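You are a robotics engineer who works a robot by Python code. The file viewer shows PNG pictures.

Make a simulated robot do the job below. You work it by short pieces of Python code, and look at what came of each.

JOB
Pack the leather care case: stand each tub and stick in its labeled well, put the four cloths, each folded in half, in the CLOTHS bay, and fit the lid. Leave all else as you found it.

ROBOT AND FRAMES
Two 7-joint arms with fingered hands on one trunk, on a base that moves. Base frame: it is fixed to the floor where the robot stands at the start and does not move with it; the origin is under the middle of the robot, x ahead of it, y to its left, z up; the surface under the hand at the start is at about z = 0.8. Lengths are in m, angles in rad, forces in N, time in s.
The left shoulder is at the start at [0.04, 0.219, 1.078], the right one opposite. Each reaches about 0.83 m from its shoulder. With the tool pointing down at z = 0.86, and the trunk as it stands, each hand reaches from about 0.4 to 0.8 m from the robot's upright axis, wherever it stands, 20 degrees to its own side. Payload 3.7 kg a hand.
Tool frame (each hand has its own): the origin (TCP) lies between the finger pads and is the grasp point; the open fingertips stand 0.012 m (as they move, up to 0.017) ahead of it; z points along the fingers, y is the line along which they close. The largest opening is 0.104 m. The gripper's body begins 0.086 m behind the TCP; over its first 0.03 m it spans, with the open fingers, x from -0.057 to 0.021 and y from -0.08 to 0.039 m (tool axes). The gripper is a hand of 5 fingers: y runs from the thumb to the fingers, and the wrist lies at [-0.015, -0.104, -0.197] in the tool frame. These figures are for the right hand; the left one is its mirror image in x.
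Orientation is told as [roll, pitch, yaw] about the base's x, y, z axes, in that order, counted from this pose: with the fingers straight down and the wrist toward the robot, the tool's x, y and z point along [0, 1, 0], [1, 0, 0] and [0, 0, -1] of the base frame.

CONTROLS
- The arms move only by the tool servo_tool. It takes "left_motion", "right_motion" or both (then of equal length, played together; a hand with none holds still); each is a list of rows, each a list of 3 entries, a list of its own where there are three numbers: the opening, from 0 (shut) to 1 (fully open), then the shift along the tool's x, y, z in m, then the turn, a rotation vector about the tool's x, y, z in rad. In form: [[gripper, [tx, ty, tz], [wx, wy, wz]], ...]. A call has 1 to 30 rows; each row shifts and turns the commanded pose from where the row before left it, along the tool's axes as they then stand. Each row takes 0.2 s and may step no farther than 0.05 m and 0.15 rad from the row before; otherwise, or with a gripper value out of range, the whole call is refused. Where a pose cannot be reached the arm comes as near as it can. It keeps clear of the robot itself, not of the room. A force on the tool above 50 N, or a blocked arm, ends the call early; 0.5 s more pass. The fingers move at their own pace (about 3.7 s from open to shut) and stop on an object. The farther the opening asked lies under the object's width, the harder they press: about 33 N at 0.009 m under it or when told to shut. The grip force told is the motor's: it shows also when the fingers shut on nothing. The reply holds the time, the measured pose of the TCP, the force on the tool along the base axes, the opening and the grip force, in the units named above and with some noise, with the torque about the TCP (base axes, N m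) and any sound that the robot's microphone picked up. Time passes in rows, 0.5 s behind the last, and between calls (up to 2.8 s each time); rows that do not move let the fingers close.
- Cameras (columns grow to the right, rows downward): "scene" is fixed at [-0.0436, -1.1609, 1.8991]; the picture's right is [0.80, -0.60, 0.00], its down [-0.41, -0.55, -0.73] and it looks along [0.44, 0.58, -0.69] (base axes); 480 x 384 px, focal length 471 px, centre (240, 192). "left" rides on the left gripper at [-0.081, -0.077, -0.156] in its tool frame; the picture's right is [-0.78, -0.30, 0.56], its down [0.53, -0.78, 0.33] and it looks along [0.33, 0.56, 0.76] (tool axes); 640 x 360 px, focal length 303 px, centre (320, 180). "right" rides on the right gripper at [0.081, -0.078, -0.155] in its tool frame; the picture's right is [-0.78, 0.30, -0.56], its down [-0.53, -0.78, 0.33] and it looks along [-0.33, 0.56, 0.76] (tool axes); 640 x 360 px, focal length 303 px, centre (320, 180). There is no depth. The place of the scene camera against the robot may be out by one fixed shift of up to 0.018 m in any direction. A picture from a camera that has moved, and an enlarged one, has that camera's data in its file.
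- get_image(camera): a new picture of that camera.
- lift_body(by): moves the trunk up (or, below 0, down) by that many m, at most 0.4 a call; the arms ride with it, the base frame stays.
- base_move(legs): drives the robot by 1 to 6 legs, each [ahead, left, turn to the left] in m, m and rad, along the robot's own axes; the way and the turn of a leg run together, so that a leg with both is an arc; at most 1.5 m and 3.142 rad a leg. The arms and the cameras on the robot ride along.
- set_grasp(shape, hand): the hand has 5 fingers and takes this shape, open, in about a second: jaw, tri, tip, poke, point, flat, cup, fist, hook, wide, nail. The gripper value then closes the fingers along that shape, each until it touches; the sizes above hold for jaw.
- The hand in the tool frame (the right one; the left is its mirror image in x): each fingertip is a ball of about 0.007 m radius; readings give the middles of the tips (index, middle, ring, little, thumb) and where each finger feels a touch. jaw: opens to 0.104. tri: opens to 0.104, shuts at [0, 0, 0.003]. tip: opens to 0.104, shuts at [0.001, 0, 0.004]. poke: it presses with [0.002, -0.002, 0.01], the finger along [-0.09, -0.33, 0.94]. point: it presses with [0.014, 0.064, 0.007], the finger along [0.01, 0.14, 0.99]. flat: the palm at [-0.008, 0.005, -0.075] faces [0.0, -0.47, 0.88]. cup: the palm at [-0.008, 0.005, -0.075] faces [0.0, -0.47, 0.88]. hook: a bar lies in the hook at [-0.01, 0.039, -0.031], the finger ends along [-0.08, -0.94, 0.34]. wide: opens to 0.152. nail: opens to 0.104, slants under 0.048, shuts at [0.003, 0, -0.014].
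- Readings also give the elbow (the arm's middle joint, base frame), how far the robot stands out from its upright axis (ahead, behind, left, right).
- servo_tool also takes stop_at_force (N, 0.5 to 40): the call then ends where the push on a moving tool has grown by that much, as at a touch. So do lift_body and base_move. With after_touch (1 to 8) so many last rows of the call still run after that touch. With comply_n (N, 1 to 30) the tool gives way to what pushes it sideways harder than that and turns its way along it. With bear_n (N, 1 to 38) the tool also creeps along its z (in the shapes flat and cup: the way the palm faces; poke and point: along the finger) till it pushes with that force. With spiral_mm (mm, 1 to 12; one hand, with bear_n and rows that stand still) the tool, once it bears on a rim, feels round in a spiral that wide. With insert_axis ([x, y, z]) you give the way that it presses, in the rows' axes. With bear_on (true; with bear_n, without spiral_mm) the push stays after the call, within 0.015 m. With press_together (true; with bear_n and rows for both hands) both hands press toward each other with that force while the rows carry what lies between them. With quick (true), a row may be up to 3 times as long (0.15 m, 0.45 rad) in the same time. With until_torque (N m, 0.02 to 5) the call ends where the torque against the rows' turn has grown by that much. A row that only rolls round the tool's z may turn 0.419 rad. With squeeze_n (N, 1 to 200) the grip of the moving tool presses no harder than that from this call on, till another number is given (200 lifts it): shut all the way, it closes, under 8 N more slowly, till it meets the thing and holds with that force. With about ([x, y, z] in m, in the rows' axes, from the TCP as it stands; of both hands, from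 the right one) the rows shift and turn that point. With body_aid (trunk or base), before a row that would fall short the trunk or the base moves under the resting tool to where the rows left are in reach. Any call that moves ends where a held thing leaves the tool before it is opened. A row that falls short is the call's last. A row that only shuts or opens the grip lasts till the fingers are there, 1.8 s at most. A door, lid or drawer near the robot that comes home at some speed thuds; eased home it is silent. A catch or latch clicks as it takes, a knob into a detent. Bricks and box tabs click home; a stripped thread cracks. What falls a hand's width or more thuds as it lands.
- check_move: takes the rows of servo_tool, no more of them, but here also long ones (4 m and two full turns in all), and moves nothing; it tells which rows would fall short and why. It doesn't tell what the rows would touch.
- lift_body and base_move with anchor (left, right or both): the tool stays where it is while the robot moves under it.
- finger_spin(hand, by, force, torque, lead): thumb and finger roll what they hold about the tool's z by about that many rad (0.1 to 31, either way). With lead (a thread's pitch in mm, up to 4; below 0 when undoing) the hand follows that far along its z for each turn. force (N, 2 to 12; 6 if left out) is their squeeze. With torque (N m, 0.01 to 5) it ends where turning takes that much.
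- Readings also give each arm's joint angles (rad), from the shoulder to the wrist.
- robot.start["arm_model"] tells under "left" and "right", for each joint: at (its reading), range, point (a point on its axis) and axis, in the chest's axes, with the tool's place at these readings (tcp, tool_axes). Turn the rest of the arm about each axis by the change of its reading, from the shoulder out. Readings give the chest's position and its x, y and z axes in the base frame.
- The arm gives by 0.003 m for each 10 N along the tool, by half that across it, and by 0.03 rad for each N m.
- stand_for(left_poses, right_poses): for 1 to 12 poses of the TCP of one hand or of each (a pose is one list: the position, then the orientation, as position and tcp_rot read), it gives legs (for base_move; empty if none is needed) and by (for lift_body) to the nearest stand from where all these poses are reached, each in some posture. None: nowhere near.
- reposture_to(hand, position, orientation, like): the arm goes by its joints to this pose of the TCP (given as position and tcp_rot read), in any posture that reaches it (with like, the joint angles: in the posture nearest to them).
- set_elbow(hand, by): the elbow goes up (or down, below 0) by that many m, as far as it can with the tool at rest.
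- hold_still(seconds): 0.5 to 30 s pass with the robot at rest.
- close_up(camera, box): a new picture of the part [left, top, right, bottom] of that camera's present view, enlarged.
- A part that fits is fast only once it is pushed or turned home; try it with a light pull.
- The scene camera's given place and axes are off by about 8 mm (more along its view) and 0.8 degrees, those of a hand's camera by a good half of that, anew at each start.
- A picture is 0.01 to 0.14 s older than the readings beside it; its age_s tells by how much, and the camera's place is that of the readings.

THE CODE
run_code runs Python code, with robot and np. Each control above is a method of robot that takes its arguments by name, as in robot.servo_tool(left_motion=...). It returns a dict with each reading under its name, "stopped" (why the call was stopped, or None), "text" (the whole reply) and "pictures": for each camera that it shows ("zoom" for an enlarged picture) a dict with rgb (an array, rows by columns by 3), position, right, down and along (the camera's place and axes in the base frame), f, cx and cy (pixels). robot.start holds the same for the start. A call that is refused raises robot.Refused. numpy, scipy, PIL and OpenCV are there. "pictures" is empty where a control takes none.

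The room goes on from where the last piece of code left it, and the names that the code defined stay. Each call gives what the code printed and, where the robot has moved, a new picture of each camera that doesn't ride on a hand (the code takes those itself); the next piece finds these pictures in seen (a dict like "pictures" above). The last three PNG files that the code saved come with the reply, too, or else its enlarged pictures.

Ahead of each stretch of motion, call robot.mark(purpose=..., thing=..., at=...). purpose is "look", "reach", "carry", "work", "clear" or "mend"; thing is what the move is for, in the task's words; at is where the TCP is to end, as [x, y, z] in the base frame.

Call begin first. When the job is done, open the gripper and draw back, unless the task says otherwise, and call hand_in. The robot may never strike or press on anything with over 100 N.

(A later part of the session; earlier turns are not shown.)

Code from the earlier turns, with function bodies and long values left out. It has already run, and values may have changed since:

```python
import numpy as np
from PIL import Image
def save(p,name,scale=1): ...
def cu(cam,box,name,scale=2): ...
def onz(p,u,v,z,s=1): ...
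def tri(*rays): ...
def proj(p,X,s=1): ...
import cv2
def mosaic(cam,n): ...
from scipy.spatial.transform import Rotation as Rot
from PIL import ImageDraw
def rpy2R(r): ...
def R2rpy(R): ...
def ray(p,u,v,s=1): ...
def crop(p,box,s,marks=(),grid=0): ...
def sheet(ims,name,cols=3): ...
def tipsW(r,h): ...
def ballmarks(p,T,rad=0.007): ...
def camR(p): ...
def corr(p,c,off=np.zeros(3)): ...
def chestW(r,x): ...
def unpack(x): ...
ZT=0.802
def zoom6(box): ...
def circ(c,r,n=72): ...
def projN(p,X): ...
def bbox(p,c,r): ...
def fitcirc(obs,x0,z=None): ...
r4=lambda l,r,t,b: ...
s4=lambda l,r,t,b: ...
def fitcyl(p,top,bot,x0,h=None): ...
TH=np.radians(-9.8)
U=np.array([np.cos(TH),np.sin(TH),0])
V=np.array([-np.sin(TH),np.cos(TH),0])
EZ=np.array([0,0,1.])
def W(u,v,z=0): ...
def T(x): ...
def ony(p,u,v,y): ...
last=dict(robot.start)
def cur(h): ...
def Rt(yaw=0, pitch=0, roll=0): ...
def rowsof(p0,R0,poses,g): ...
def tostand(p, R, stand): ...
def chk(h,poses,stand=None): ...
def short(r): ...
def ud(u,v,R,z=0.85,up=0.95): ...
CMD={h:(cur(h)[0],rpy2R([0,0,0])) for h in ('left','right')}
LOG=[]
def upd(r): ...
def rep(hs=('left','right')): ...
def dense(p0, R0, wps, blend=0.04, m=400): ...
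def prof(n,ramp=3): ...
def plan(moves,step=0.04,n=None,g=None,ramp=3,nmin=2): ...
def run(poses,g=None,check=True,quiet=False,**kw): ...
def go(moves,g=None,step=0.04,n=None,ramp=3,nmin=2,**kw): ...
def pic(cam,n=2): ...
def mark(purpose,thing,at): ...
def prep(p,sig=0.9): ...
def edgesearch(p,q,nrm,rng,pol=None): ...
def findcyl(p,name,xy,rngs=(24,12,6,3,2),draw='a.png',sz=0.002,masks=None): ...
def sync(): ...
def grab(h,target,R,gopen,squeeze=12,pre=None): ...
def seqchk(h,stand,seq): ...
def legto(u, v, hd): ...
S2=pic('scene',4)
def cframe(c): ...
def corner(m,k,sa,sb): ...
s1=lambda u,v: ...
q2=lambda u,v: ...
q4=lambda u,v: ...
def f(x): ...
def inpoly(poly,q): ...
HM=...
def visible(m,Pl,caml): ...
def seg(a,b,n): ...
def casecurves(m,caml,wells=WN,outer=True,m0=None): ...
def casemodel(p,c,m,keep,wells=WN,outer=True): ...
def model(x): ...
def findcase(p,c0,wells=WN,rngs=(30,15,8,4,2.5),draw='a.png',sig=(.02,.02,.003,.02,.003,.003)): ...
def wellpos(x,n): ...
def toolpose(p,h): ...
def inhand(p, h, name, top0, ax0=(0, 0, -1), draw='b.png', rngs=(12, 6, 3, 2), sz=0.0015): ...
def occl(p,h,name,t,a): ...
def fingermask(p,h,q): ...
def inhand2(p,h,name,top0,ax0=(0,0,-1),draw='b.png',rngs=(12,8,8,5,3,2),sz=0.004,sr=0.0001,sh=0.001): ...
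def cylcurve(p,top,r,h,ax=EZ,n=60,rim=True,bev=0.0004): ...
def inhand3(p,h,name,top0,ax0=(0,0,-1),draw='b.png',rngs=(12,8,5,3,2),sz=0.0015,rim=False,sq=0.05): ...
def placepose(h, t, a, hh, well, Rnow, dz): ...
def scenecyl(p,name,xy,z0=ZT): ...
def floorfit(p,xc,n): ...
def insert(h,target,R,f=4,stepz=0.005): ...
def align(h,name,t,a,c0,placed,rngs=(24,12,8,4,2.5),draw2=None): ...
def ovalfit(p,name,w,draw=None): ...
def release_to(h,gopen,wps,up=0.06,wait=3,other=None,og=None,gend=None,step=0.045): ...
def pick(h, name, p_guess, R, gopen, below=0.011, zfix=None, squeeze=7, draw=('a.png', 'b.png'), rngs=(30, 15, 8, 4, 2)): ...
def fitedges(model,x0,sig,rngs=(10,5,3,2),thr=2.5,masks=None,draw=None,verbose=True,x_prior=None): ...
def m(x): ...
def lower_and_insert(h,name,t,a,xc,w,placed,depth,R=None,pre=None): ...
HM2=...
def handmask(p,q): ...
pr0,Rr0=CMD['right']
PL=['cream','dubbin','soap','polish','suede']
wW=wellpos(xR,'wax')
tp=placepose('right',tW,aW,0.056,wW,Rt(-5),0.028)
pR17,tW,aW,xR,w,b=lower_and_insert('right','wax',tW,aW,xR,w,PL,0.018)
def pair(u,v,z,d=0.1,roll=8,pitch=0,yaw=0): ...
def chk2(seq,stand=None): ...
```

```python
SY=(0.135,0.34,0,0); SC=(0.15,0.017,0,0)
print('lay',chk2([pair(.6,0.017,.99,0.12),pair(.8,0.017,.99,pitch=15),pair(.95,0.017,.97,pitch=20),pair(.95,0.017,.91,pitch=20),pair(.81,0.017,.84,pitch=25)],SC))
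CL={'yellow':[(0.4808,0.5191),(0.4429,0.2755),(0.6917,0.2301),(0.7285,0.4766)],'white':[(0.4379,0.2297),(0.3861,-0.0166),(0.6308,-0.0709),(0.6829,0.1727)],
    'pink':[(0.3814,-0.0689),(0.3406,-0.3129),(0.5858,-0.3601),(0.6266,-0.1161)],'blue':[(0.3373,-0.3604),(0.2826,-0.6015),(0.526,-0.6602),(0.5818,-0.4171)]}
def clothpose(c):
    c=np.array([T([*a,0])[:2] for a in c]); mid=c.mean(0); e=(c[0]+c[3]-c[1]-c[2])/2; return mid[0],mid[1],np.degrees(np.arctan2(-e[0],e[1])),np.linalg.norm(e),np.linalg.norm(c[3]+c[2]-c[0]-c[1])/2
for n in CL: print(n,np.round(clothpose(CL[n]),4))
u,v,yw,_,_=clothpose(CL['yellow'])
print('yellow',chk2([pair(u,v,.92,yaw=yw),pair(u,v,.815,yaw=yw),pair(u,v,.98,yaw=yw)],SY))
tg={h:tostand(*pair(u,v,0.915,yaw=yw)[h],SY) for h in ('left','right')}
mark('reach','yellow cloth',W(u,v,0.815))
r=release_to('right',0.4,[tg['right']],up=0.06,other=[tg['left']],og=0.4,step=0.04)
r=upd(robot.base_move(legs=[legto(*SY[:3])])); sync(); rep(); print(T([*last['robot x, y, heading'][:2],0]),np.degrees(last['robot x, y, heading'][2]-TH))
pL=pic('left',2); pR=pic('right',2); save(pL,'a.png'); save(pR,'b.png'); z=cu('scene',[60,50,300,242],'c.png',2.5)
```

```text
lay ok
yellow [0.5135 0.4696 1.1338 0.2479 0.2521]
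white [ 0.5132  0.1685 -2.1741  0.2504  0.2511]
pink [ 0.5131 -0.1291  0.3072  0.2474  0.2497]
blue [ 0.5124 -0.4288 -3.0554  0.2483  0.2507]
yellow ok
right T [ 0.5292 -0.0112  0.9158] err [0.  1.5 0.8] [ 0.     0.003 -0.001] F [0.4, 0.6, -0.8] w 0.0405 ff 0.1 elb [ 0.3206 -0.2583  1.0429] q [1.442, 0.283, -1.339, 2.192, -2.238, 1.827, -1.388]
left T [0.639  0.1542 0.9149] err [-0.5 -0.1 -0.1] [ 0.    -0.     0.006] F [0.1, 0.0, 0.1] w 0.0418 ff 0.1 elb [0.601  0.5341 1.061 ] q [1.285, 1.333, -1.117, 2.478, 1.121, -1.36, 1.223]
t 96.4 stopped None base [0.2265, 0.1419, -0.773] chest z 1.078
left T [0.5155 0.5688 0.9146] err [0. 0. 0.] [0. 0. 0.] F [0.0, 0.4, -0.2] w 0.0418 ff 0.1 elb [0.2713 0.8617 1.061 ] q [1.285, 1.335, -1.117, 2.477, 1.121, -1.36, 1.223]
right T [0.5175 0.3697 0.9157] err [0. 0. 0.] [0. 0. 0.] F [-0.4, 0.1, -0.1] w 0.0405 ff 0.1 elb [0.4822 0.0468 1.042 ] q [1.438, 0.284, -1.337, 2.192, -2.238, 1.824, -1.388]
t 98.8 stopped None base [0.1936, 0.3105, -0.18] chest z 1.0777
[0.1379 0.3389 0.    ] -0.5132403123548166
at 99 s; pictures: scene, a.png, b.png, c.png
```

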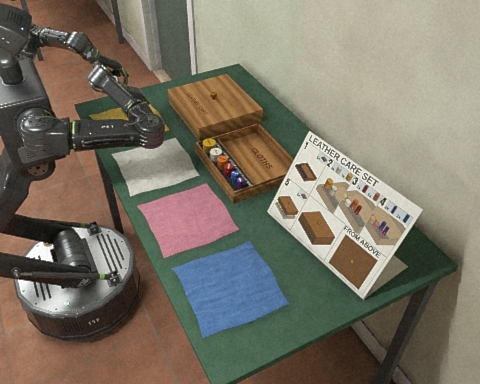

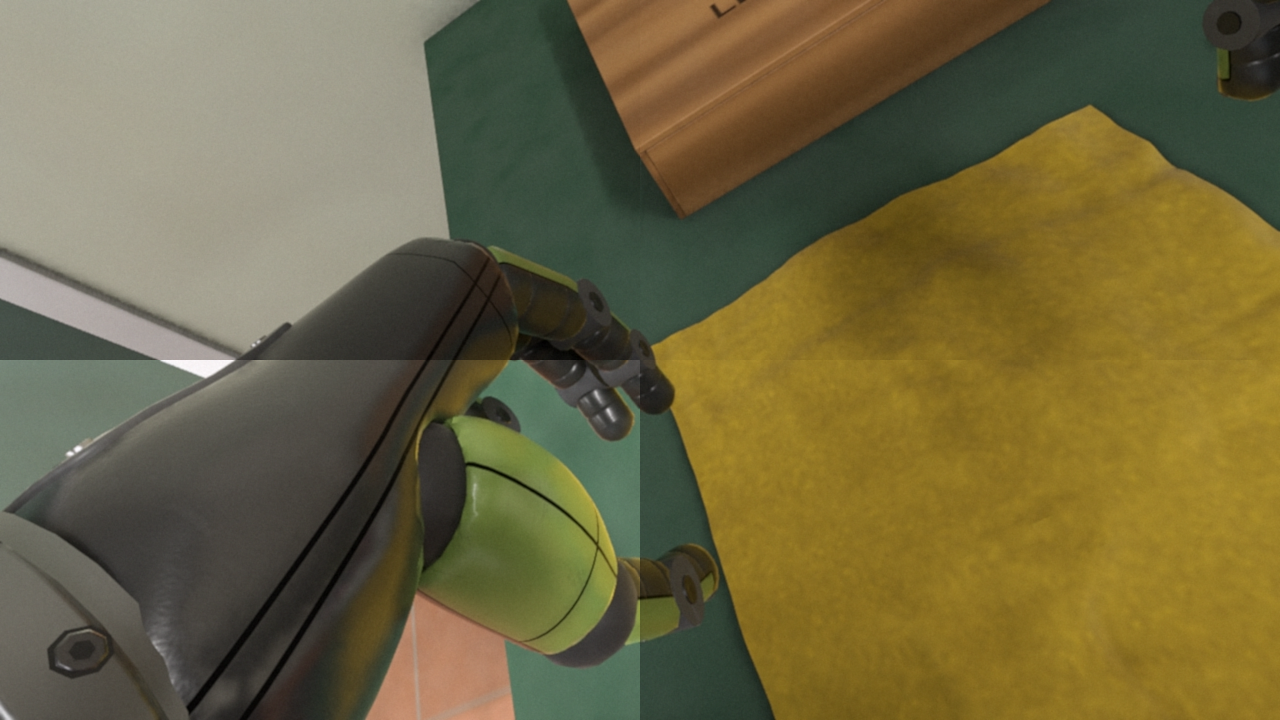

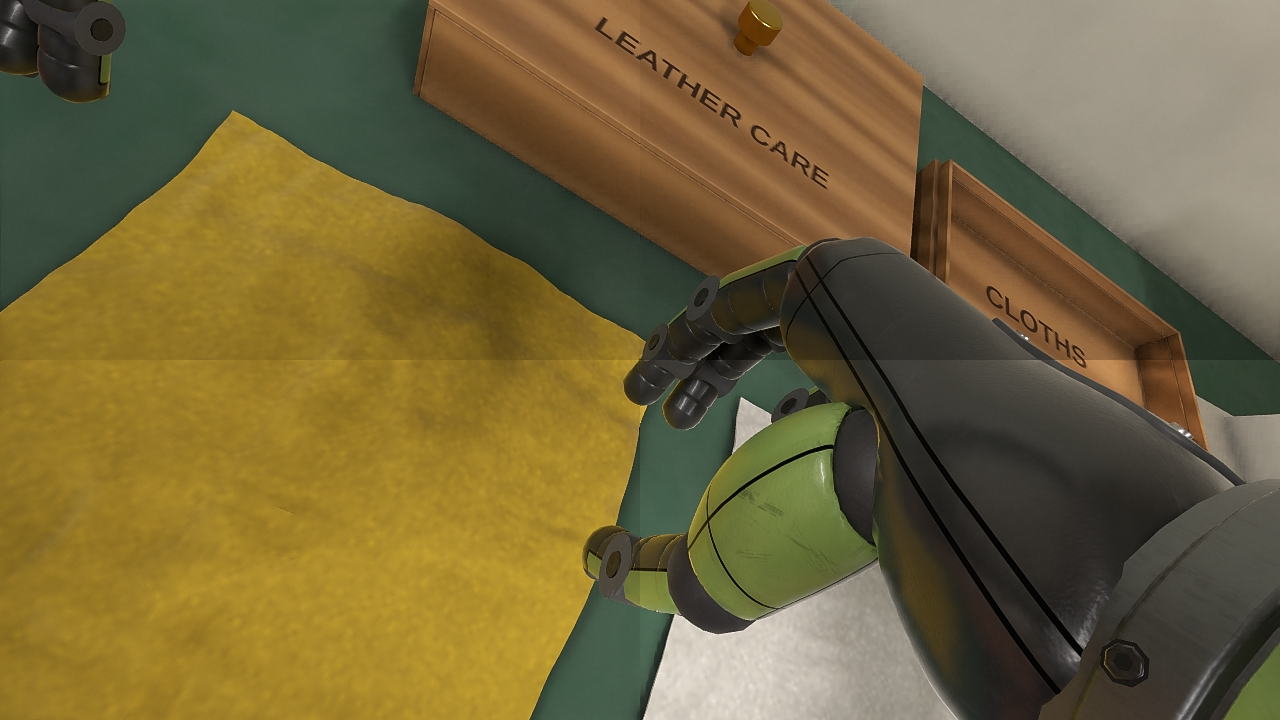

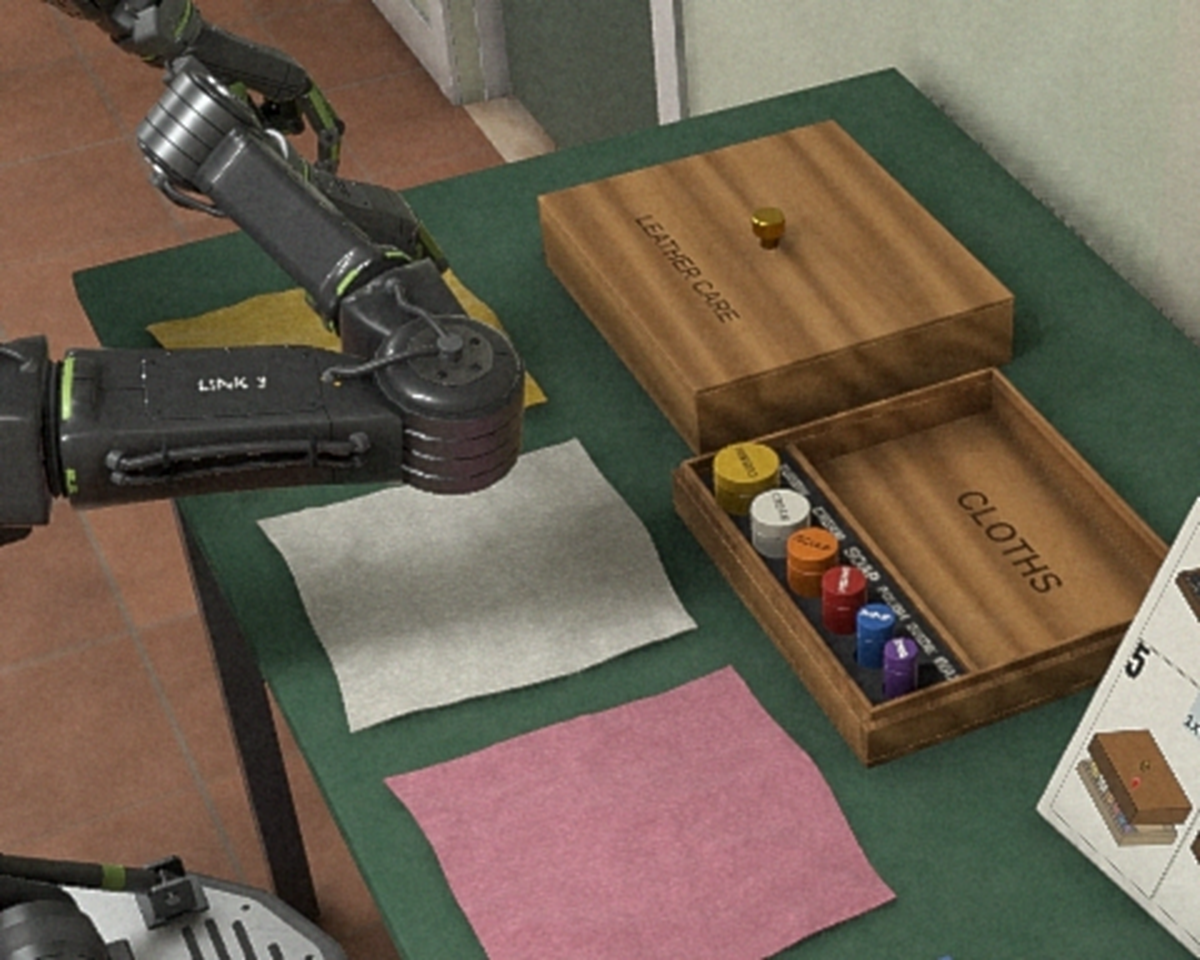

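```python
def ortho(p,u0,u1,v0,v1,z,res=0.0008,grid=0.05,marks=()):
    us=np.arange(u1,u0,-res); vs=np.arange(v1,v0,-res); UU,VV=np.meshgrid(us,vs,indexing='ij')
    X=UU[...,None]*U+VV[...,None]*V+z*EZ; X=X.reshape(-1,3); q=projN(p,X); q[((X-p['position'])@p['along'])<0.02]=-10
    q=q.reshape(*UU.shape,2).astype(np.float32)-0.5
    im=Image.fromarray(cv2.remap(p['rgb'],q[...,0],q[...,1],cv2.INTER_LINEAR)); d=ImageDraw.Draw(im)
    for u in np.arange(np.ceil(u0/grid)*grid,u1,grid):
        y=(u1-u)/res; d.text((2,y-5),'%.2f'%u,fill=(255,255,255))
        for v in np.arange(np.ceil(v0/grid)*grid,v1,grid):
            x=(v1-v)/res; d.line([(x-2,y),(x+2,y)],fill=(255,255,255)); d.line([(x,y-2),(x,y+2)],fill=(255,255,255))
    for v in np.arange(np.ceil(v0/grid)*grid,v1,grid): d.text(((v1-v)/res-10,2),'%.2f'%v,fill=(255,255,255))
    for m in marks:
        x=(v1-m[1])/res;y=(u1-m[0])/res; d.ellipse([x-4,y-4,x+4,y+4],outline=(255,0,0))
    return im
cm=[T([*a,0]) for a in CL['yellow']]; print(np.array(cm))
print('L sees FR',T(onz(pL,1090,105,ZT+.002)),'R sees FL',T(onz(pR,233,111,ZT+.002)),'R white FL',T(onz(pR,740,397,ZT+.002)),T([*CL['white'][3],0]))
sheet([ortho(p,0.35,0.68,0.3,0.64,ZT+0.002,0.0006,marks=cm) for p in (pL,pR,S2)],'a.png')
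```

```text
[[0.3854 0.5934 0.    ]
 [0.3895 0.3469 0.    ]
 [0.6424 0.3445 0.    ]
 [0.6367 0.5936 0.    ]]
L sees FR [0.6396 0.3414 0.804 ] R sees FL [0.637  0.5918 0.804 ] R white FL [0.6415 0.2873 0.804 ] [0.6435 0.2864 0.    ]
at 99 s; pictures: a.png
```

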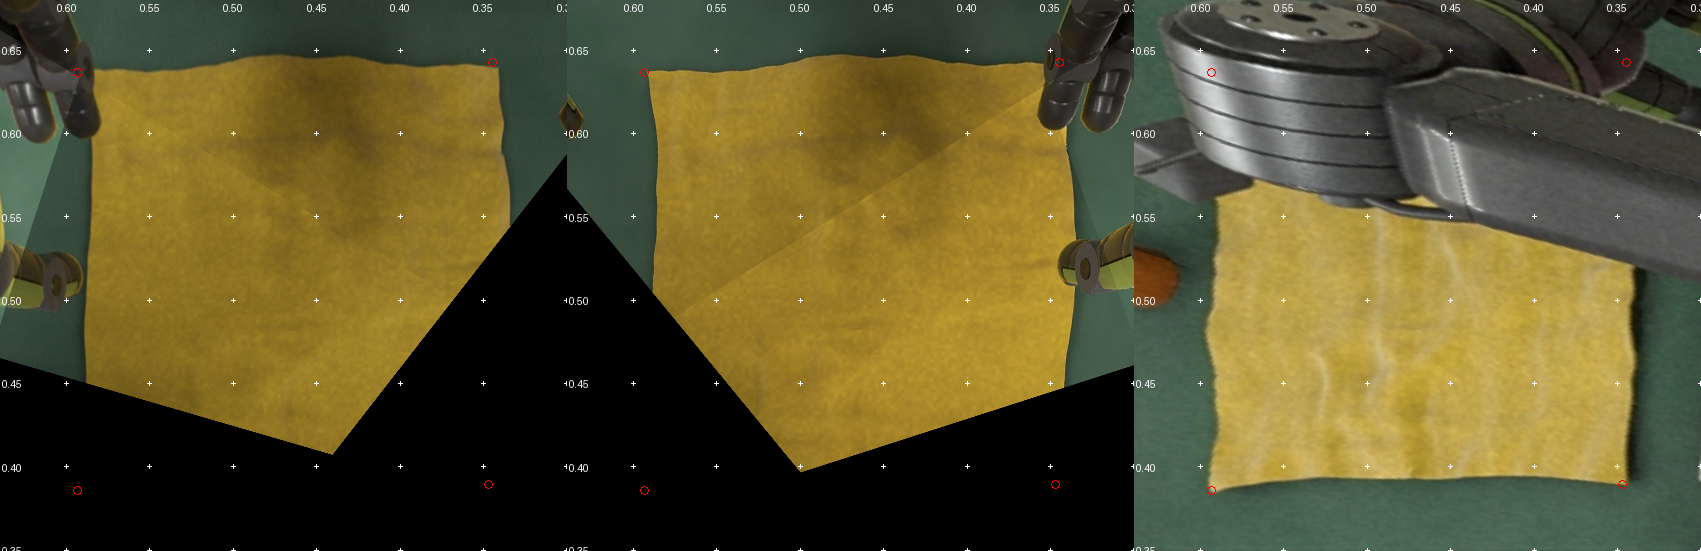

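```python
def touchinfo():
    for h in ('left','right'): print(h,'tips',last[h+'_fingertips'][0],last[h+'_fingertips'][1],last[h+'_fingertips'][4],'touch',LOG[-1].get(h+'_touch'),'meanF',LOG[-1].get(h+'_mean force'))
sync(); tg=pair(0.5155,0.462,0.821,yaw=1.1,pitch=0.7)
mark('reach','yellow cloth',W(0.5155,0.462,0.815))
r=go({h:[tg[h]] for h in tg},g={'left':0.4,'right':0.4},step=0.03)
sync(); r=run({h:[CMD[h]]*6 for h in tg},bear_n=7); print(r['text'][:400]); touchinfo()
pL=pic('left',2); pR=pic('right',2); save(pL,'a.png'); save(pR,'b.png')
```

```text
left T [0.5128 0.5614 0.8206] err [-0.8 -0.5 -0.4] [ 0.002  0.002 -0.   ] F [0.3, 0.2, 0.2] w 0.0418 ff 0.1 elb [0.2685 0.8592 1.0328] q [1.021, 1.316, -1.279, 2.473, 0.703, -1.189, 1.347]
right T [0.5171 0.3618 0.8215] err [-0.4 -0.2  0.5] [ 0.002 -0.    -0.   ] F [-0.2, 0.2, 0.0] w 0.0405 ff 0.1 elb [0.471  0.0285 1.008 ] q [1.337, 0.346, -1.606, 2.201, -2.489, 1.646, -1.307]
t 100.5 stopped None base [0.1936, 0.3106, -0.18] chest z 1.0787
left T [0.514  0.5607 0.8117] err [0. 0. 0.] [0. 0. 0.] F [0.9, 1.8, 6.3] w 0.0422 ff 0.0 elb [0.2698 0.8586 1.0281] q [0.995, 1.306, -1.292, 2.461, 0.66, -1.176, 1.36]
right T [0.5185 0.3627 0.814 ] err [0. 0. 0.] [0. 0. 0.] F [0.7, -2.1, 6.1] w 0.0425 ff 0.1 elb [0.4708 0.0305 1.004 ] q [1.325, 0.339, -1.625, 2.189, -2.519, 1.639, -1.3]
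t 102.2 stopped None base [0.1936, 0.3105, -0.18] chest z 1.0788
clock: 102.2
left_position: [0.6019, 0.465, 0.8117]
left_tcp_rot: [-0.136, -0.014, -0.15]
left_force: [0.9, 1.8, 6.3]
left_mean force: [0.58, 1.11, 3.18]
left_torque: [0.06, 0.11, -0.03]
left_width: 0.0422
left_finger_force: 0.0
left_shape: tri
left_fingertips: [[-0.0095, 0.0283, 0.0038], [0.0087, 0.0279, 0.0028], [0.025, -0.0067, -0.0549], [0.0353, -0.0083, -0.0621], [0.0005, -0.029, 0.0024]]
lef
left tips [-0.0095, 0.0283, 0.0038] [0.0087, 0.0279, 0.0028] [0.0005, -0.029, 0.0024] touch None meanF [0.58, 1.11, 3.18]
right tips [0.0081, 0.0274, 0.0041] [-0.0091, 0.0273, 0.0048] [-0.0006, -0.0293, 0.0027] touch None meanF [0.23, -0.9, 4.12]
at 102 s; pictures: scene, a.png, b.png
```

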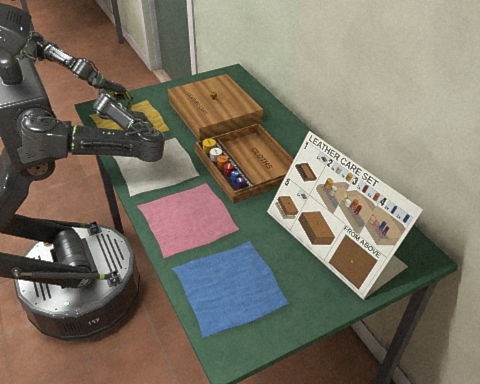

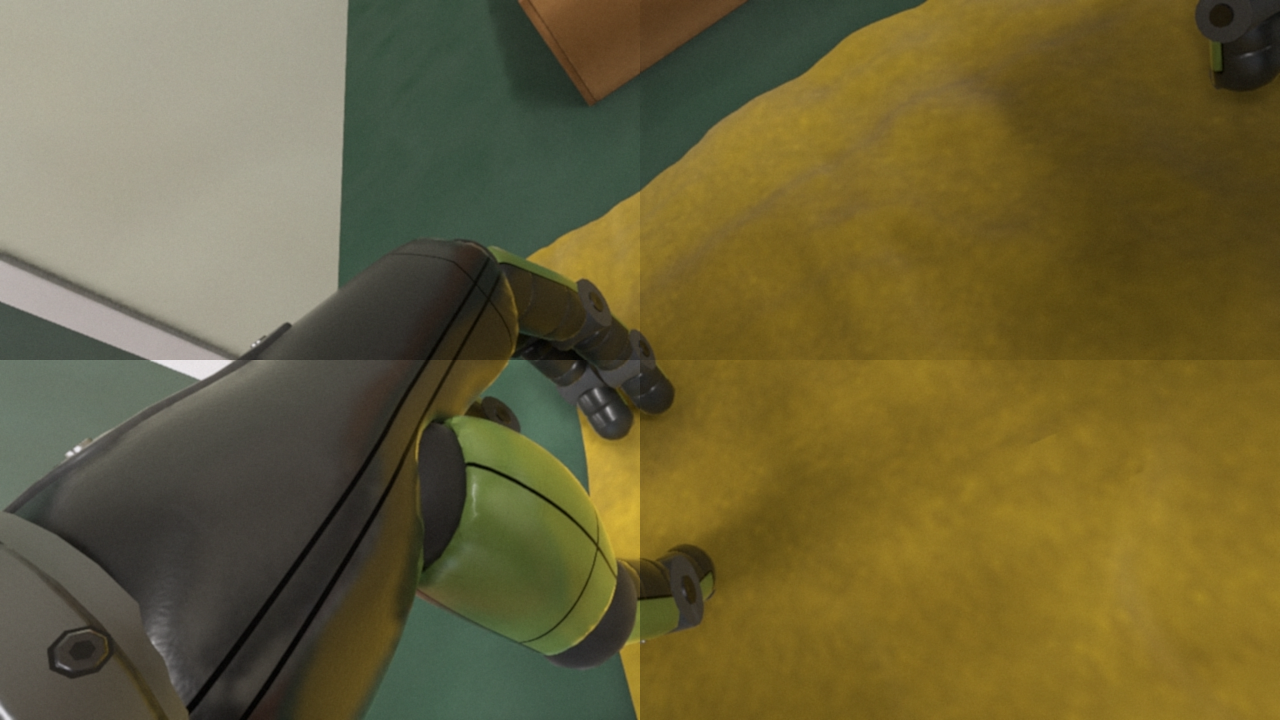

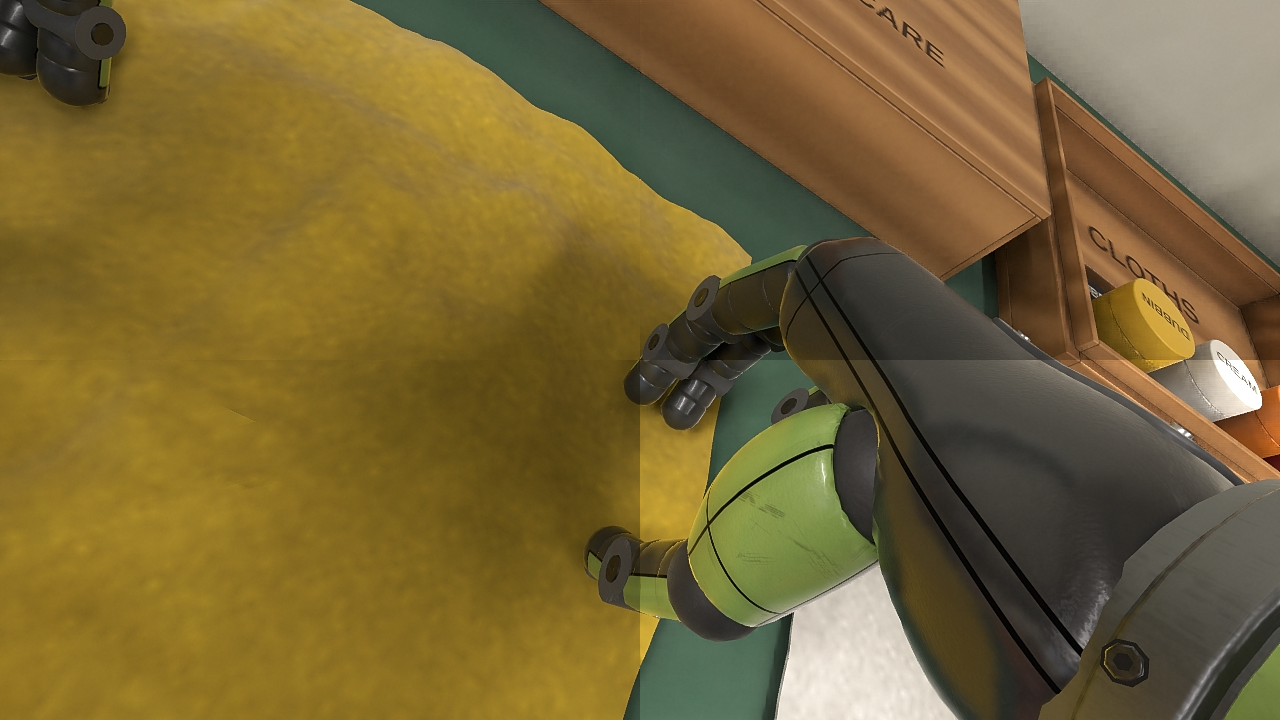

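```python
def cop(h):
    F=np.array(last[h+'_force']); t=np.array(last[h+'_torque']); rz=-0.010
    r=np.array([(rz*F[0]-t[1])/F[2],(t[0]+rz*F[1])/F[2],rz]); return np.round(T(r)[:2]*1000,1),F,t
for h in ('left','right'): print(h,cop(h))
for L_ in LOG[-4:]: print(L_['left_torque'],L_['right_torque'])
print(LOG[-1]['text'])
```

```text
left (array([-19.7,   3.4]), array([0.9, 1.8, 6.3]), array([ 0.06,  0.11, -0.03]))
right (array([ 27.3, -20.1]), array([ 0.7, -2.1,  6.1]), array([-0.17, -0.15, -0.08]))
[0.01, 0.01, -0.02] [-0.09, -0.01, -0.04]
[-0.04, -0.01, -0.03] [0.0, -0.05, -0.01]
[-0.02, 0.04, -0.04] [-0.04, -0.02, -0.02]
[0.06, 0.11, -0.03] [-0.17, -0.15, -0.08]
clock: 102.2
left_position: [0.6019, 0.465, 0.8117]
left_tcp_rot: [-0.136, -0.014, -0.15]
left_force: [0.9, 1.8, 6.3]
left_mean force: [0.58, 1.11, 3.18]
left_torque: [0.06, 0.11, -0.03]
left_width: 0.0422
left_finger_force: 0.0
left_shape: tri
left_fingertips: [[-0.0095, 0.0283, 0.0038], [0.0087, 0.0279, 0.0028], [0.025, -0.0067, -0.0549], [0.0353, -0.0083, -0.0621], [0.0005, -0.029, 0.0024]]
left_joint angles: [0.995, 1.306, -1.292, 2.461, 0.66, -1.176, 1.36]
left_elbow: [0.412, 0.8001, 1.0281]
right_position: [0.5727, 0.2691, 0.814]
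right_tcp_rot: [0.14, -0.021, -0.156]
right_force: [0.7, -2.1, 6.1]
right_mean force: [0.23, -0.9, 4.12]
right_torque: [-0.17, -0.15, -0.08]
right_width: 0.0425
right_finger_force: 0.1
right_shape: tri
right_fingertips: [[0.0081, 0.0274, 0.0041], [-0.0091, 0.0273, 0.0048], [-0.0251, -0.0075, -0.0562], [-0.0365, -0.0084, -0.0619], [-0.0006, -0.0293, 0.0027]]
right_joint angles: [1.325, 0.339, -1.625, 2.189, -2.519, 1.639, -1.3]
right_elbow: [0.4691, -0.0501, 1.004]
left joints allow a turn about the tool's z of: [4.189, -1.571]
right joints allow a turn about the tool's z of: [4.887, -1.222]
trunk travel left (down, up): [-0.316, 0.156]
robot x, y, heading: [0.1936, 0.3105, -0.18]
stands out: [0.45, 0.39, 0.59, 0.37]
chest position: [0.193, 0.3119, 1.0788]
chest axes: [[0.984, -0.1781, -0.0002], [0.1781, 0.984, -0.0009], [0.0004, 0.0009, 1.0]]
at 102 s; pictures: none, as the robot has not moved
```

```python
def pitchby(R,deg): return R@Rot.from_euler('x',-np.radians(deg)).as_matrix()
sync(); mark('work','yellow cloth',W(0.5155,0.462,0.813))
ps={'left':[(CMD['left'][0],pitchby(CMD['left'][1],-0.8))]*3,'right':[(CMD['right'][0],pitchby(CMD['right'][1],1.6))]*3}
r=run(ps,bear_n=8)
for h in ('left','right'): print(h,cop(h),last[h+'_tcp_rot'])
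touchinfo()
```

```text
left T [0.5144 0.5605 0.8117] err [0. 0. 0.] [0. 0. 0.] F [1.0, 2.6, 8.1] w 0.0425 ff 0.1 elb [0.2701 0.8576 1.028 ] q [0.995, 1.302, -1.29, 2.456, 0.667, -1.176, 1.358]
right T [0.5174 0.3637 0.8145] err [0. 0. 0.] [0. 0. 0.] F [0.3, -1.2, 8.2] w 0.0405 ff 0.0 elb [0.4714 0.0325 1.0029] q [1.325, 0.333, -1.637, 2.197, -2.543, 1.649, -1.288]
t 102.9 stopped None base [0.1936, 0.3106, -0.18] chest z 1.0788
left (array([5.6, 4. ]), array([1. , 2.6, 8.1]), array([ 0.05, -0.06, -0.02])) [-0.14, -0.012, -0.15]
right (array([-31.4,  -6.4]), array([ 0.3, -1.2,  8.2]), array([-0.02,  0.26,  0.02])) [0.139, -0.042, -0.154]
left tips [-0.0095, 0.0283, 0.0038] [0.0088, 0.0275, 0.0031] [0.0005, -0.029, 0.0024] touch None meanF [0.84, 2.33, 7.36]
right tips [0.0081, 0.0274, 0.0041] [-0.0091, 0.0273, 0.0048] [-0.0006, -0.028, 0.0031] touch [None, None, None, None, [-0.0062, -0.0301, 0.0123]] meanF [0.13, -1.44, 8.53]
at 103 s; pictures: scene
```

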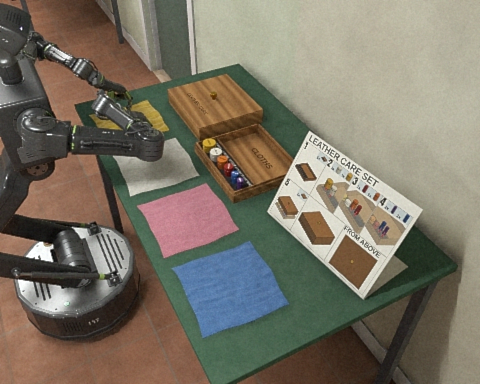

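```python
sync()
Rr_=pitchby(CMD['right'][1],-0.9)
gs=[0.4,0.4]+list(np.linspace(0.4,0,9)[1:])+[0,0,0]
ps={'left':[CMD['left']]*len(gs),'right':[(CMD['right'][0],Rr_)]*len(gs)}
r=run(ps,{'left':gs,'right':gs},bear_n=8,squeeze_n=25)
for h in ('left','right'): print(h,cop(h),last[h+'_tcp_rot'])
touchinfo()
pL=pic('left',2); pR=pic('right',2); save(pL,'a.png'); save(pR,'b.png'); z=cu('scene',[70,70,190,166],'c.png',2)
```

```text
left T [0.5142 0.5599 0.8119] err [0. 0. 0.] [0. 0. 0.] F [-1.4, 0.1, 7.0] w 0.0343 ff 0.0 elb [0.2701 0.8576 1.028 ] q [0.995, 1.302, -1.288, 2.456, 0.67, -1.171, 1.354]
right T [0.5171 0.3635 0.8135] err [0. 0. 0.] [0. 0. 0.] F [-2.1, -0.1, 5.3] w 0.0337 ff 0.1 elb [0.4707 0.0305 1.003 ] q [1.323, 0.339, -1.63, 2.192, -2.529, 1.635, -1.293]
t 104.5 stopped stopped in row 3 (left hand): the held thing left the tool; the commanded pose is now the measured one base [0.1935, 0.3105, -0.18] chest z 1.0788
left (array([ 1.7, 10.3]), array([-1.4,  0.1,  7. ]), array([ 0.07, -0.01,  0.02])) [-0.141, -0.01, -0.152]
right (array([12.9, -7.2]), array([-2.1, -0.1,  5.3]), array([-0.05, -0.04, -0.07])) [0.145, -0.028, -0.152]
left tips [-0.0087, 0.0248, 0.0044] [0.0092, 0.0234, 0.0032] [-0.0001, -0.0278, 0.0026] touch [None, [0.013, 0.0214, 0.0107], None, None, None] meanF [1.39, 0.99, 5.66]
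right tips [0.0087, 0.0245, 0.0043] [-0.0073, 0.0228, 0.0031] [-0.0003, -0.0229, 0.0026] touch None meanF [0.91, -0.28, 5.59]
at 105 s; pictures: scene, a.png, b.png, c.png
```

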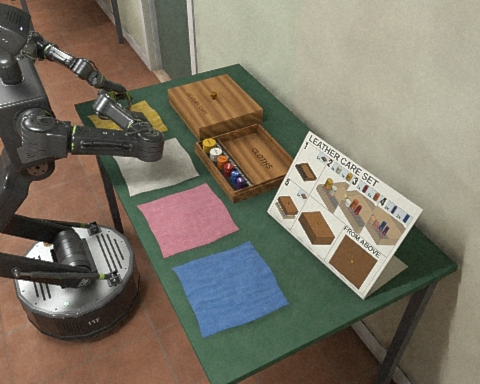

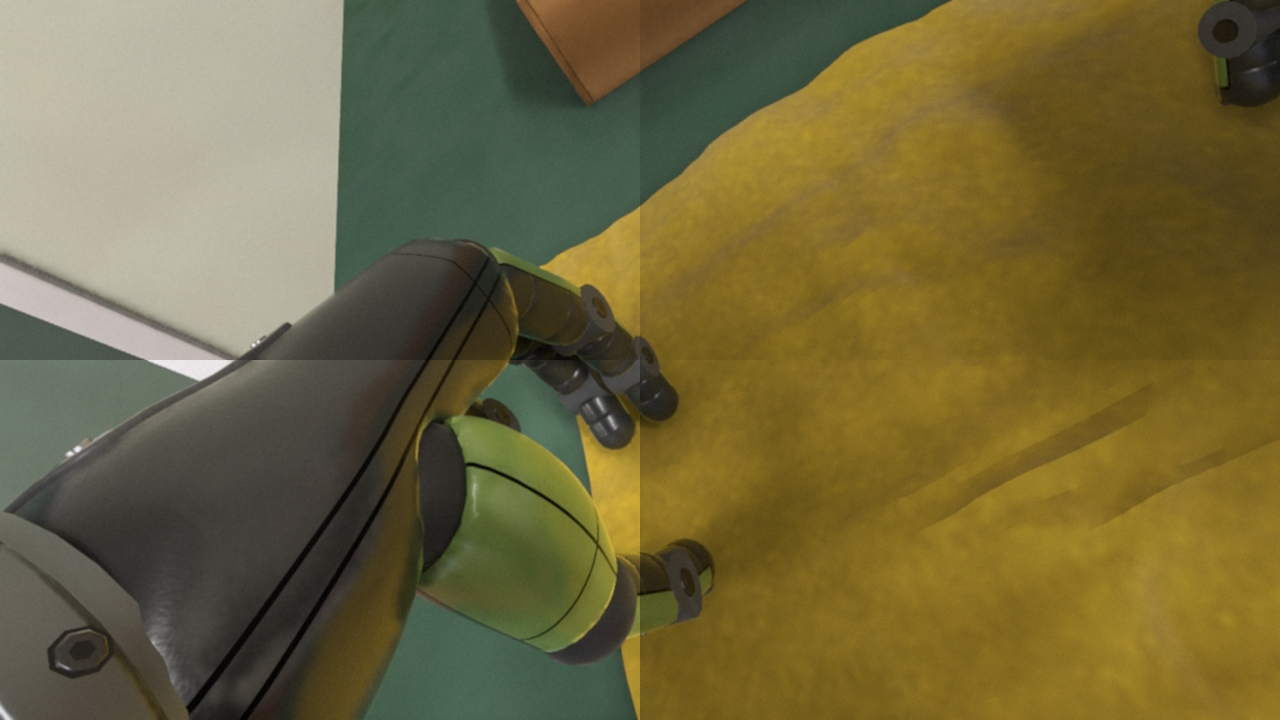

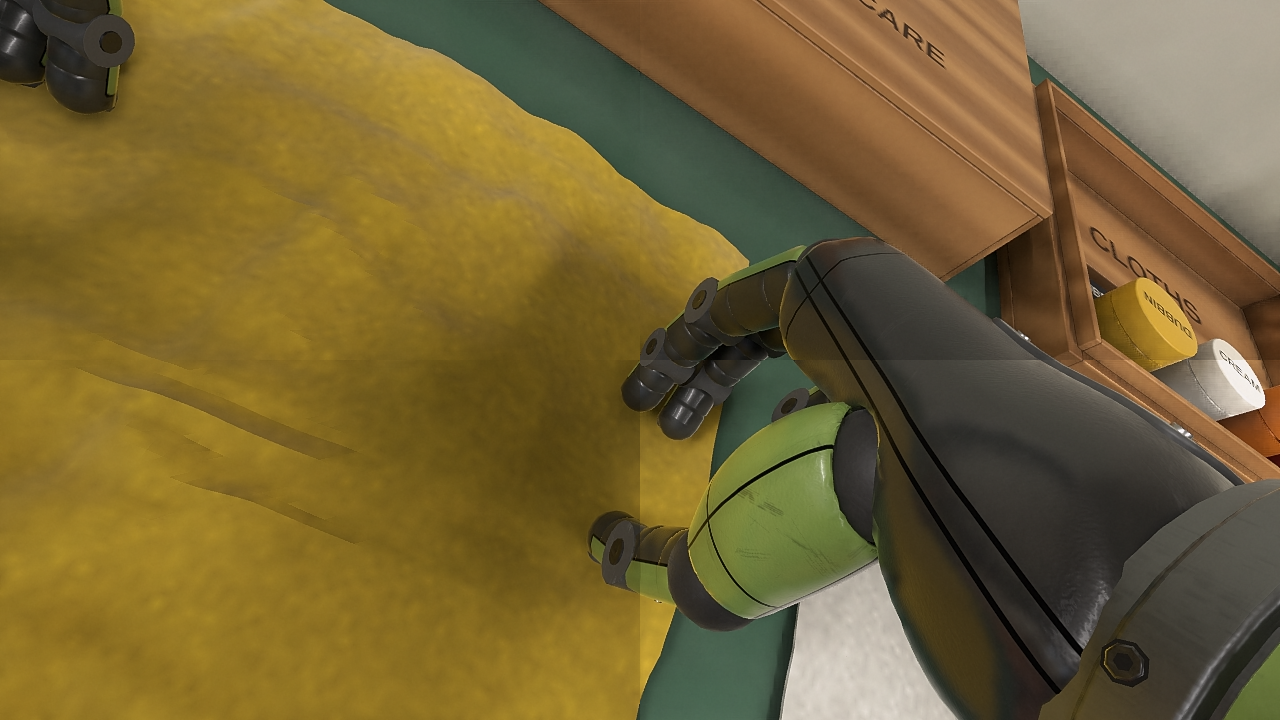

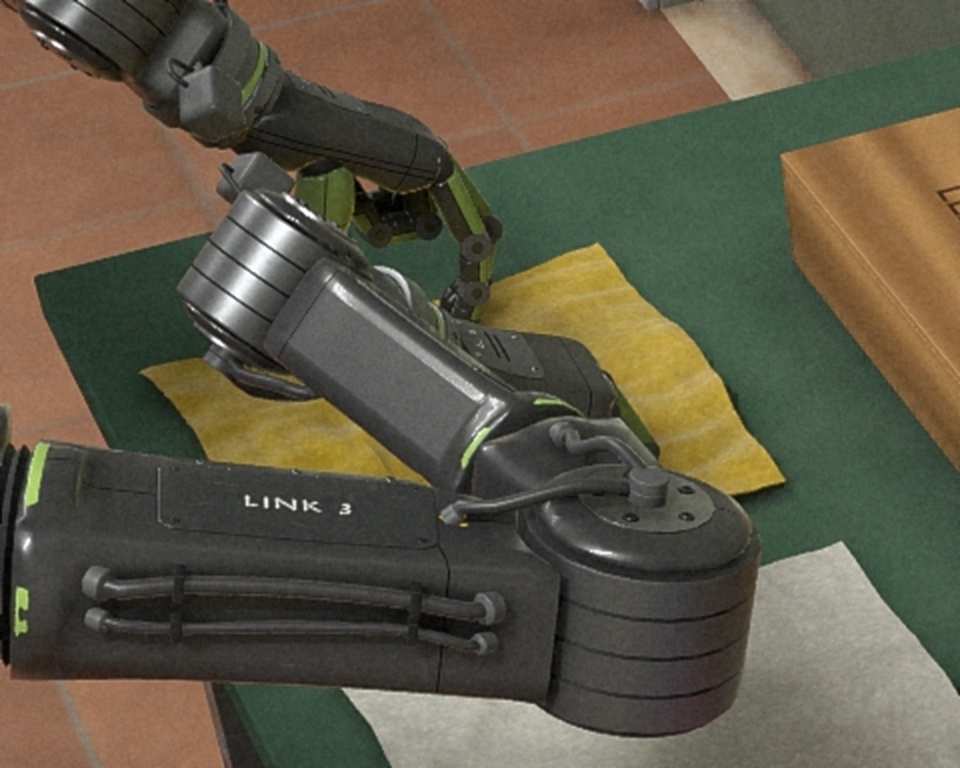

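```python
def closeboth(g0,force=8,tries=4):
    for k in range(tries):
        sync(); n=max(1,int(round(g0/0.05)))
        gs=list(np.linspace(g0,0,n+1)[1:])+[0,0,0]
        r=run({h:[CMD[h]]*len(gs) for h in ('left','right')},{'left':gs,'right':gs},bear_n=force,squeeze_n=25)
        if not r['stopped']: break
        g0=min(last['left_width'],last['right_width'])/0.104
    for h in ('left','right'): print(h,cop(h),last[h+'_tcp_rot'])
    touchinfo()
closeboth(0.32)
pL=pic('left',2); pR=pic('right',2); save(pL,'a.png'); save(pR,'b.png'); z=cu('scene',[70,70,190,166],'c.png',2)
```

```text
left T [0.5147 0.5601 0.8119] err [0. 0. 0.] [0. 0. 0.] F [-0.1, 0.1, 0.1] w 0.017 ff 25.0 elb [0.2709 0.8578 1.0279] q [0.997, 1.302, -1.285, 2.454, 0.679, -1.176, 1.353]
right T [0.5171 0.3638 0.8124] err [0. 0. 0.] [0. 0. 0.] F [-0.7, 0.3, 6.5] w 0.0258 ff 0.1 elb [0.4708 0.0306 1.0019] q [1.321, 0.34, -1.634, 2.194, -2.532, 1.635, -1.292]
t 105.7 stopped stopped in row 1 (right hand): the held thing left the tool; the commanded pose is now the measured one base [0.1936, 0.3105, -0.18] chest z 1.0786
left T [0.517  0.5604 0.8106] err [0. 0. 0.] [0. 0. 0.] F [0.2, 1.1, 1.9] w 0.0065 ff 8.4 elb [0.2712 0.8576 1.0271] q [0.991, 1.297, -1.286, 2.45, 0.661, -1.175, 1.356]
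right T [0.5179 0.3641 0.811 ] err [0. 0. 0.] [0. 0. 0.] F [-0.1, -1.3, 2.3] w 0.0054 ff 21.1 elb [0.4708 0.0306 1.0019] q [1.321, 0.339, -1.635, 2.19, -2.534, 1.634, -1.292]
t 107.7 stopped stopped in row 2 (right hand): the held thing left the tool; the commanded pose is now the measured one base [0.1935, 0.3105, -0.18] chest z 1.0785
left T [0.5186 0.5591 0.8112] err [0. 0. 0.] [0. 0. 0.] F [1.6, -1.3, 7.9] w 0.0 ff 24.8 elb [0.2722 0.857  1.026 ] q [0.99, 1.293, -1.285, 2.447, 0.656, -1.171, 1.356]
right T [0.5182 0.3646 0.8126] err [0. 0. 0.] [0. 0. 0.] F [2.7, 0.6, 7.5] w 0.0 ff 24.9 elb [0.4706 0.0316 1.003 ] q [1.323, 0.337, -1.634, 2.192, -2.536, 1.634, -1.29]
t 109.8 stopped None base [0.1936, 0.3105, -0.18] chest z 1.0787
left (array([-0. , 10.7]), array([ 1.6, -1.3,  7.9]), array([ 0.07, -0.03, -0.03])) [-0.14, -0.019, -0.152]
right (array([ -2.9, -12.1]), array([2.7, 0.6, 7.5]), array([-0.08,  0.01,  0.01])) [0.146, -0.03, -0.152]
left tips [-0.01, 0.0019, 0.0031] [0.0091, 0.0015, 0.0021] [-0.0011, 0.001, 0.0032] touch None meanF [1.97, -1.21, 7.1]
right tips [0.0093, 0.0009, 0.0033] [-0.0091, -0.0002, 0.0028] [0.0005, -0.0005, 0.0028] touch None meanF [2.14, 0.89, 7.05]
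at 110 s; pictures: scene, a.png, b.png, c.png
```

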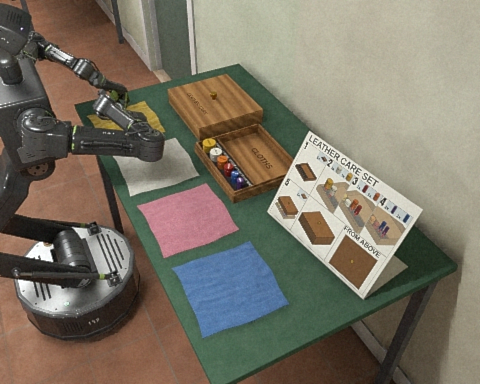

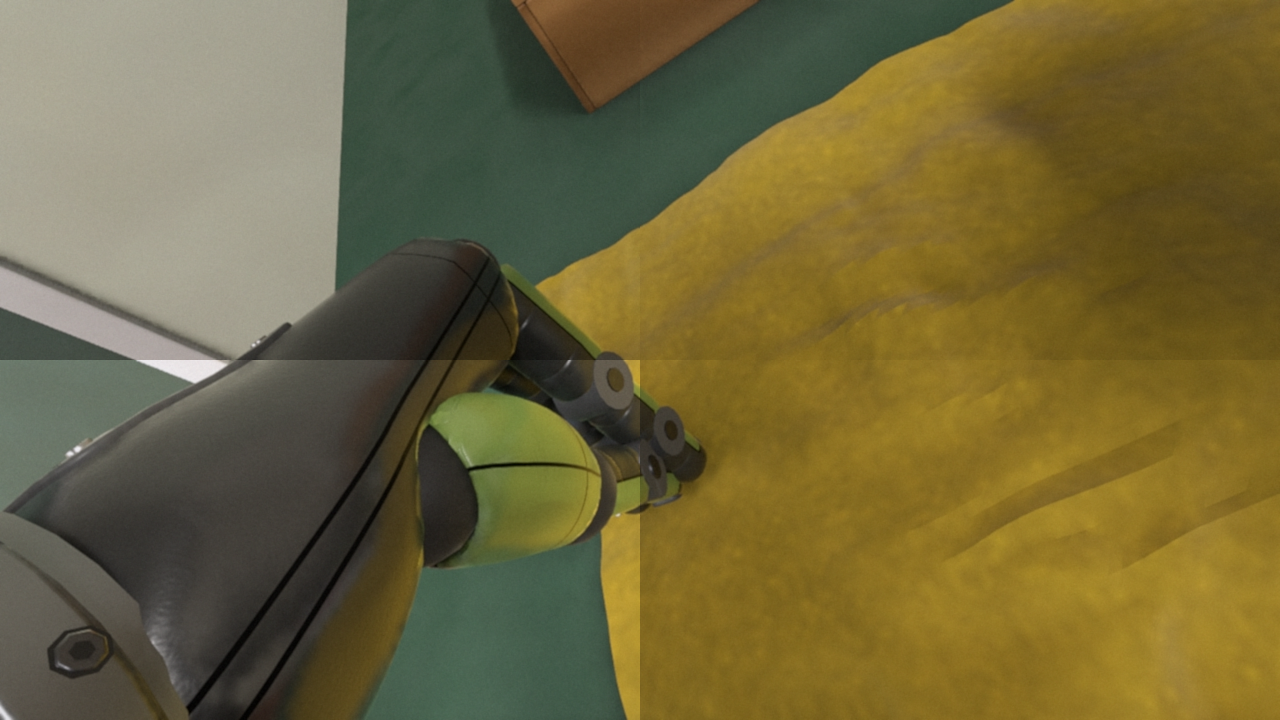

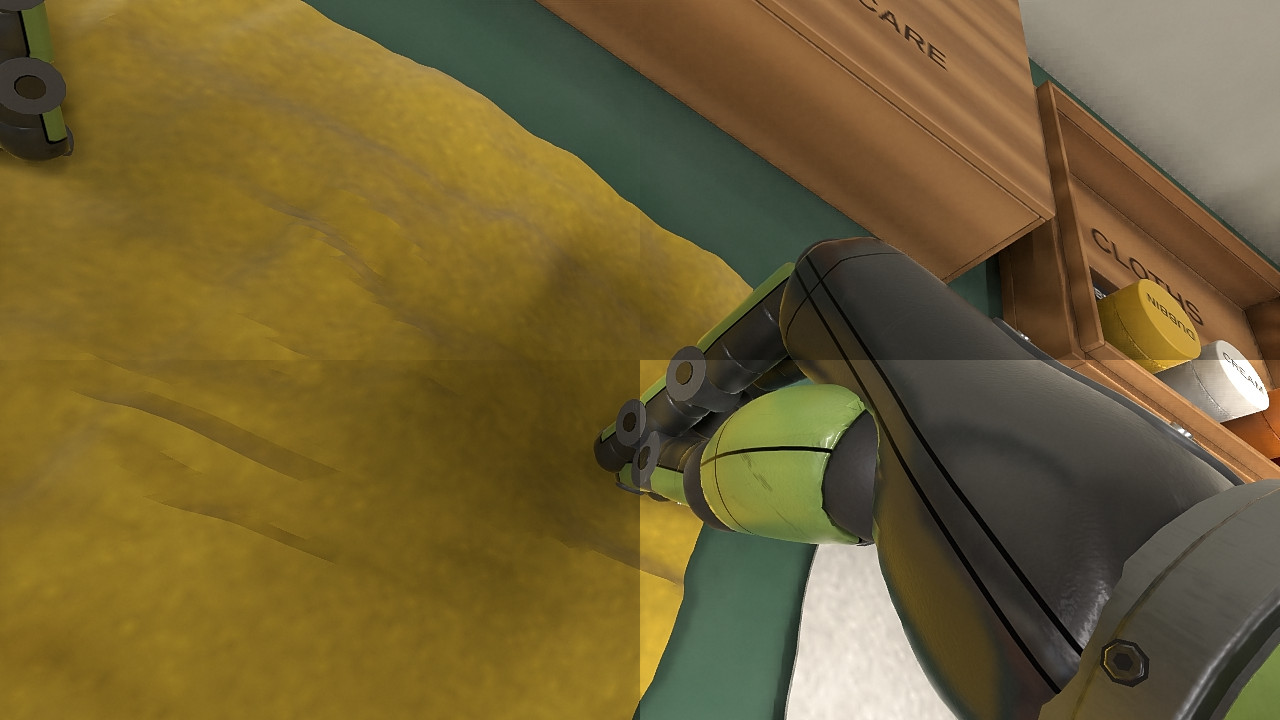

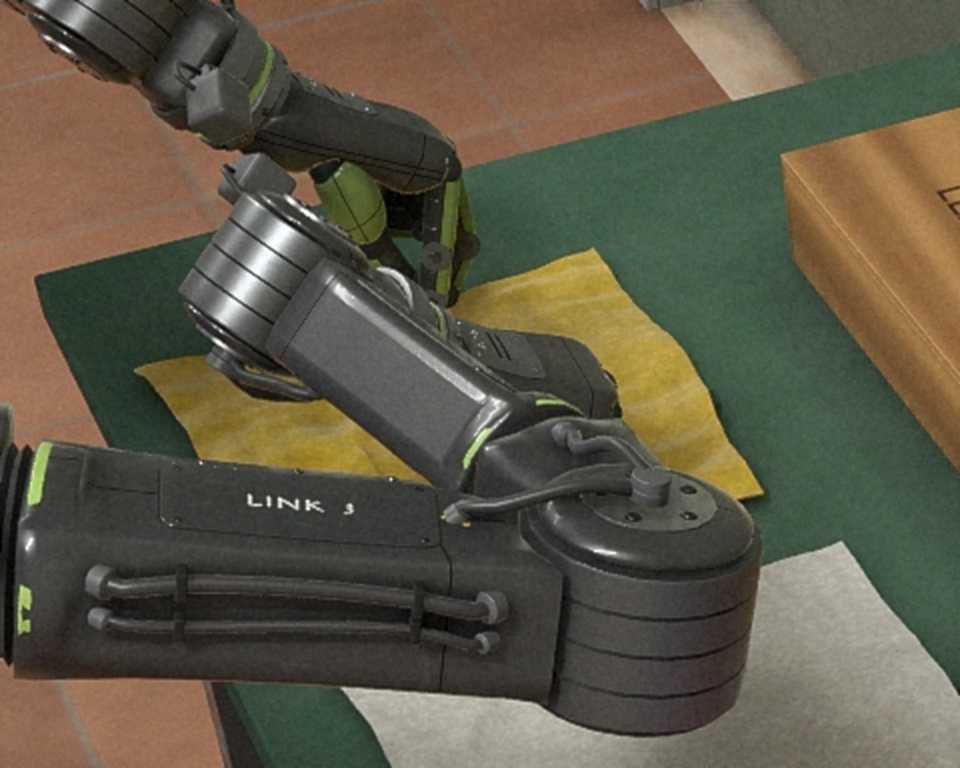

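```python
zl=cu('left',[280,190,400,270],'a.png',2); zr=cu('right',[260,190,380,270],'b.png',2)
pLc=pL;pRc=pR
sheet([ortho(p,0.35,0.68,0.3,0.64,ZT+0.002,0.0006,marks=cm) for p in (pL,pR,pic('scene',4))],'c.png')
for L_ in LOG[-4:]: print(L_['text'][:160].replace('\n',' '),'|',L_['left_fingertips'][0],L_['left_fingertips'][1],L_['left_fingertips'][4],L_.get('left_touch'),'|',L_['right_fingertips'][0],L_['right_fingertips'][1],L_['right_fingertips'][4],L_.get('right_touch'))
```

```text
clock: 104.5 left_position: [0.602, 0.4642, 0.8119] left_tcp_rot: [-0.141, -0.01, -0.152] left_force: [-1.4, 0.1, 7.0] left_mean force: [1.39, 0.99, 5.66] left_ | [-0.0087, 0.0248, 0.0044] [0.0092, 0.0234, 0.0032] [-0.0001, -0.0278, 0.0026] [None, [0.013, 0.0214, 0.0107], None, None, None] | [0.0087, 0.0245, 0.0043] [-0.0073, 0.0228, 0.0031] [-0.0003, -0.0229, 0.0026] None
clock: 105.7 left_position: [0.6025, 0.4643, 0.8119] left_tcp_rot: [-0.141, -0.005, -0.152] left_force: [-0.1, 0.1, 0.1] left_torque: [0.01, -0.01, -0.01] left_ | [-0.0066, 0.0091, 0.0009] [0.0088, 0.0059, -0.0011] [-0.0018, 0.0015, -0.0052] None | [0.0093, 0.0218, 0.0041] [-0.0084, 0.0161, 0.0018] [0.0009, -0.0172, 0.0025] [None, None, None, None, [-0.0049, -0.0176, 0.0102]]
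clock: 107.7 left_position: [0.6048, 0.4642, 0.8106] left_tcp_rot: [-0.14, -0.014, -0.15] left_force: [0.2, 1.1, 1.9] left_mean force: [1.97, 0.59, 4.35] left_t | [-0.0085, 0.0092, 0.0031] [0.0086, 0.0073, 0.0021] [-0.0007, -0.0016, 0.0004] None | [0.0078, 0.006, 0.0023] [-0.0088, 0.0052, -0.0006] [0.0011, -0.0003, -0.0009] None
clock: 109.8 left_position: [0.6062, 0.4627, 0.8112] left_tcp_rot: [-0.14, -0.019, -0.152] left_force: [1.6, -1.3, 7.9] left_mean force: [1.97, -1.21, 7.1] left | [-0.01, 0.0019, 0.0031] [0.0091, 0.0015, 0.0021] [-0.0011, 0.001, 0.0032] None | [0.0093, 0.0009, 0.0033] [-0.0091, -0.0002, 0.0028] [0.0005, -0.0005, 0.0028] None
at 110 s; pictures: a.png, b.png, c.png
```

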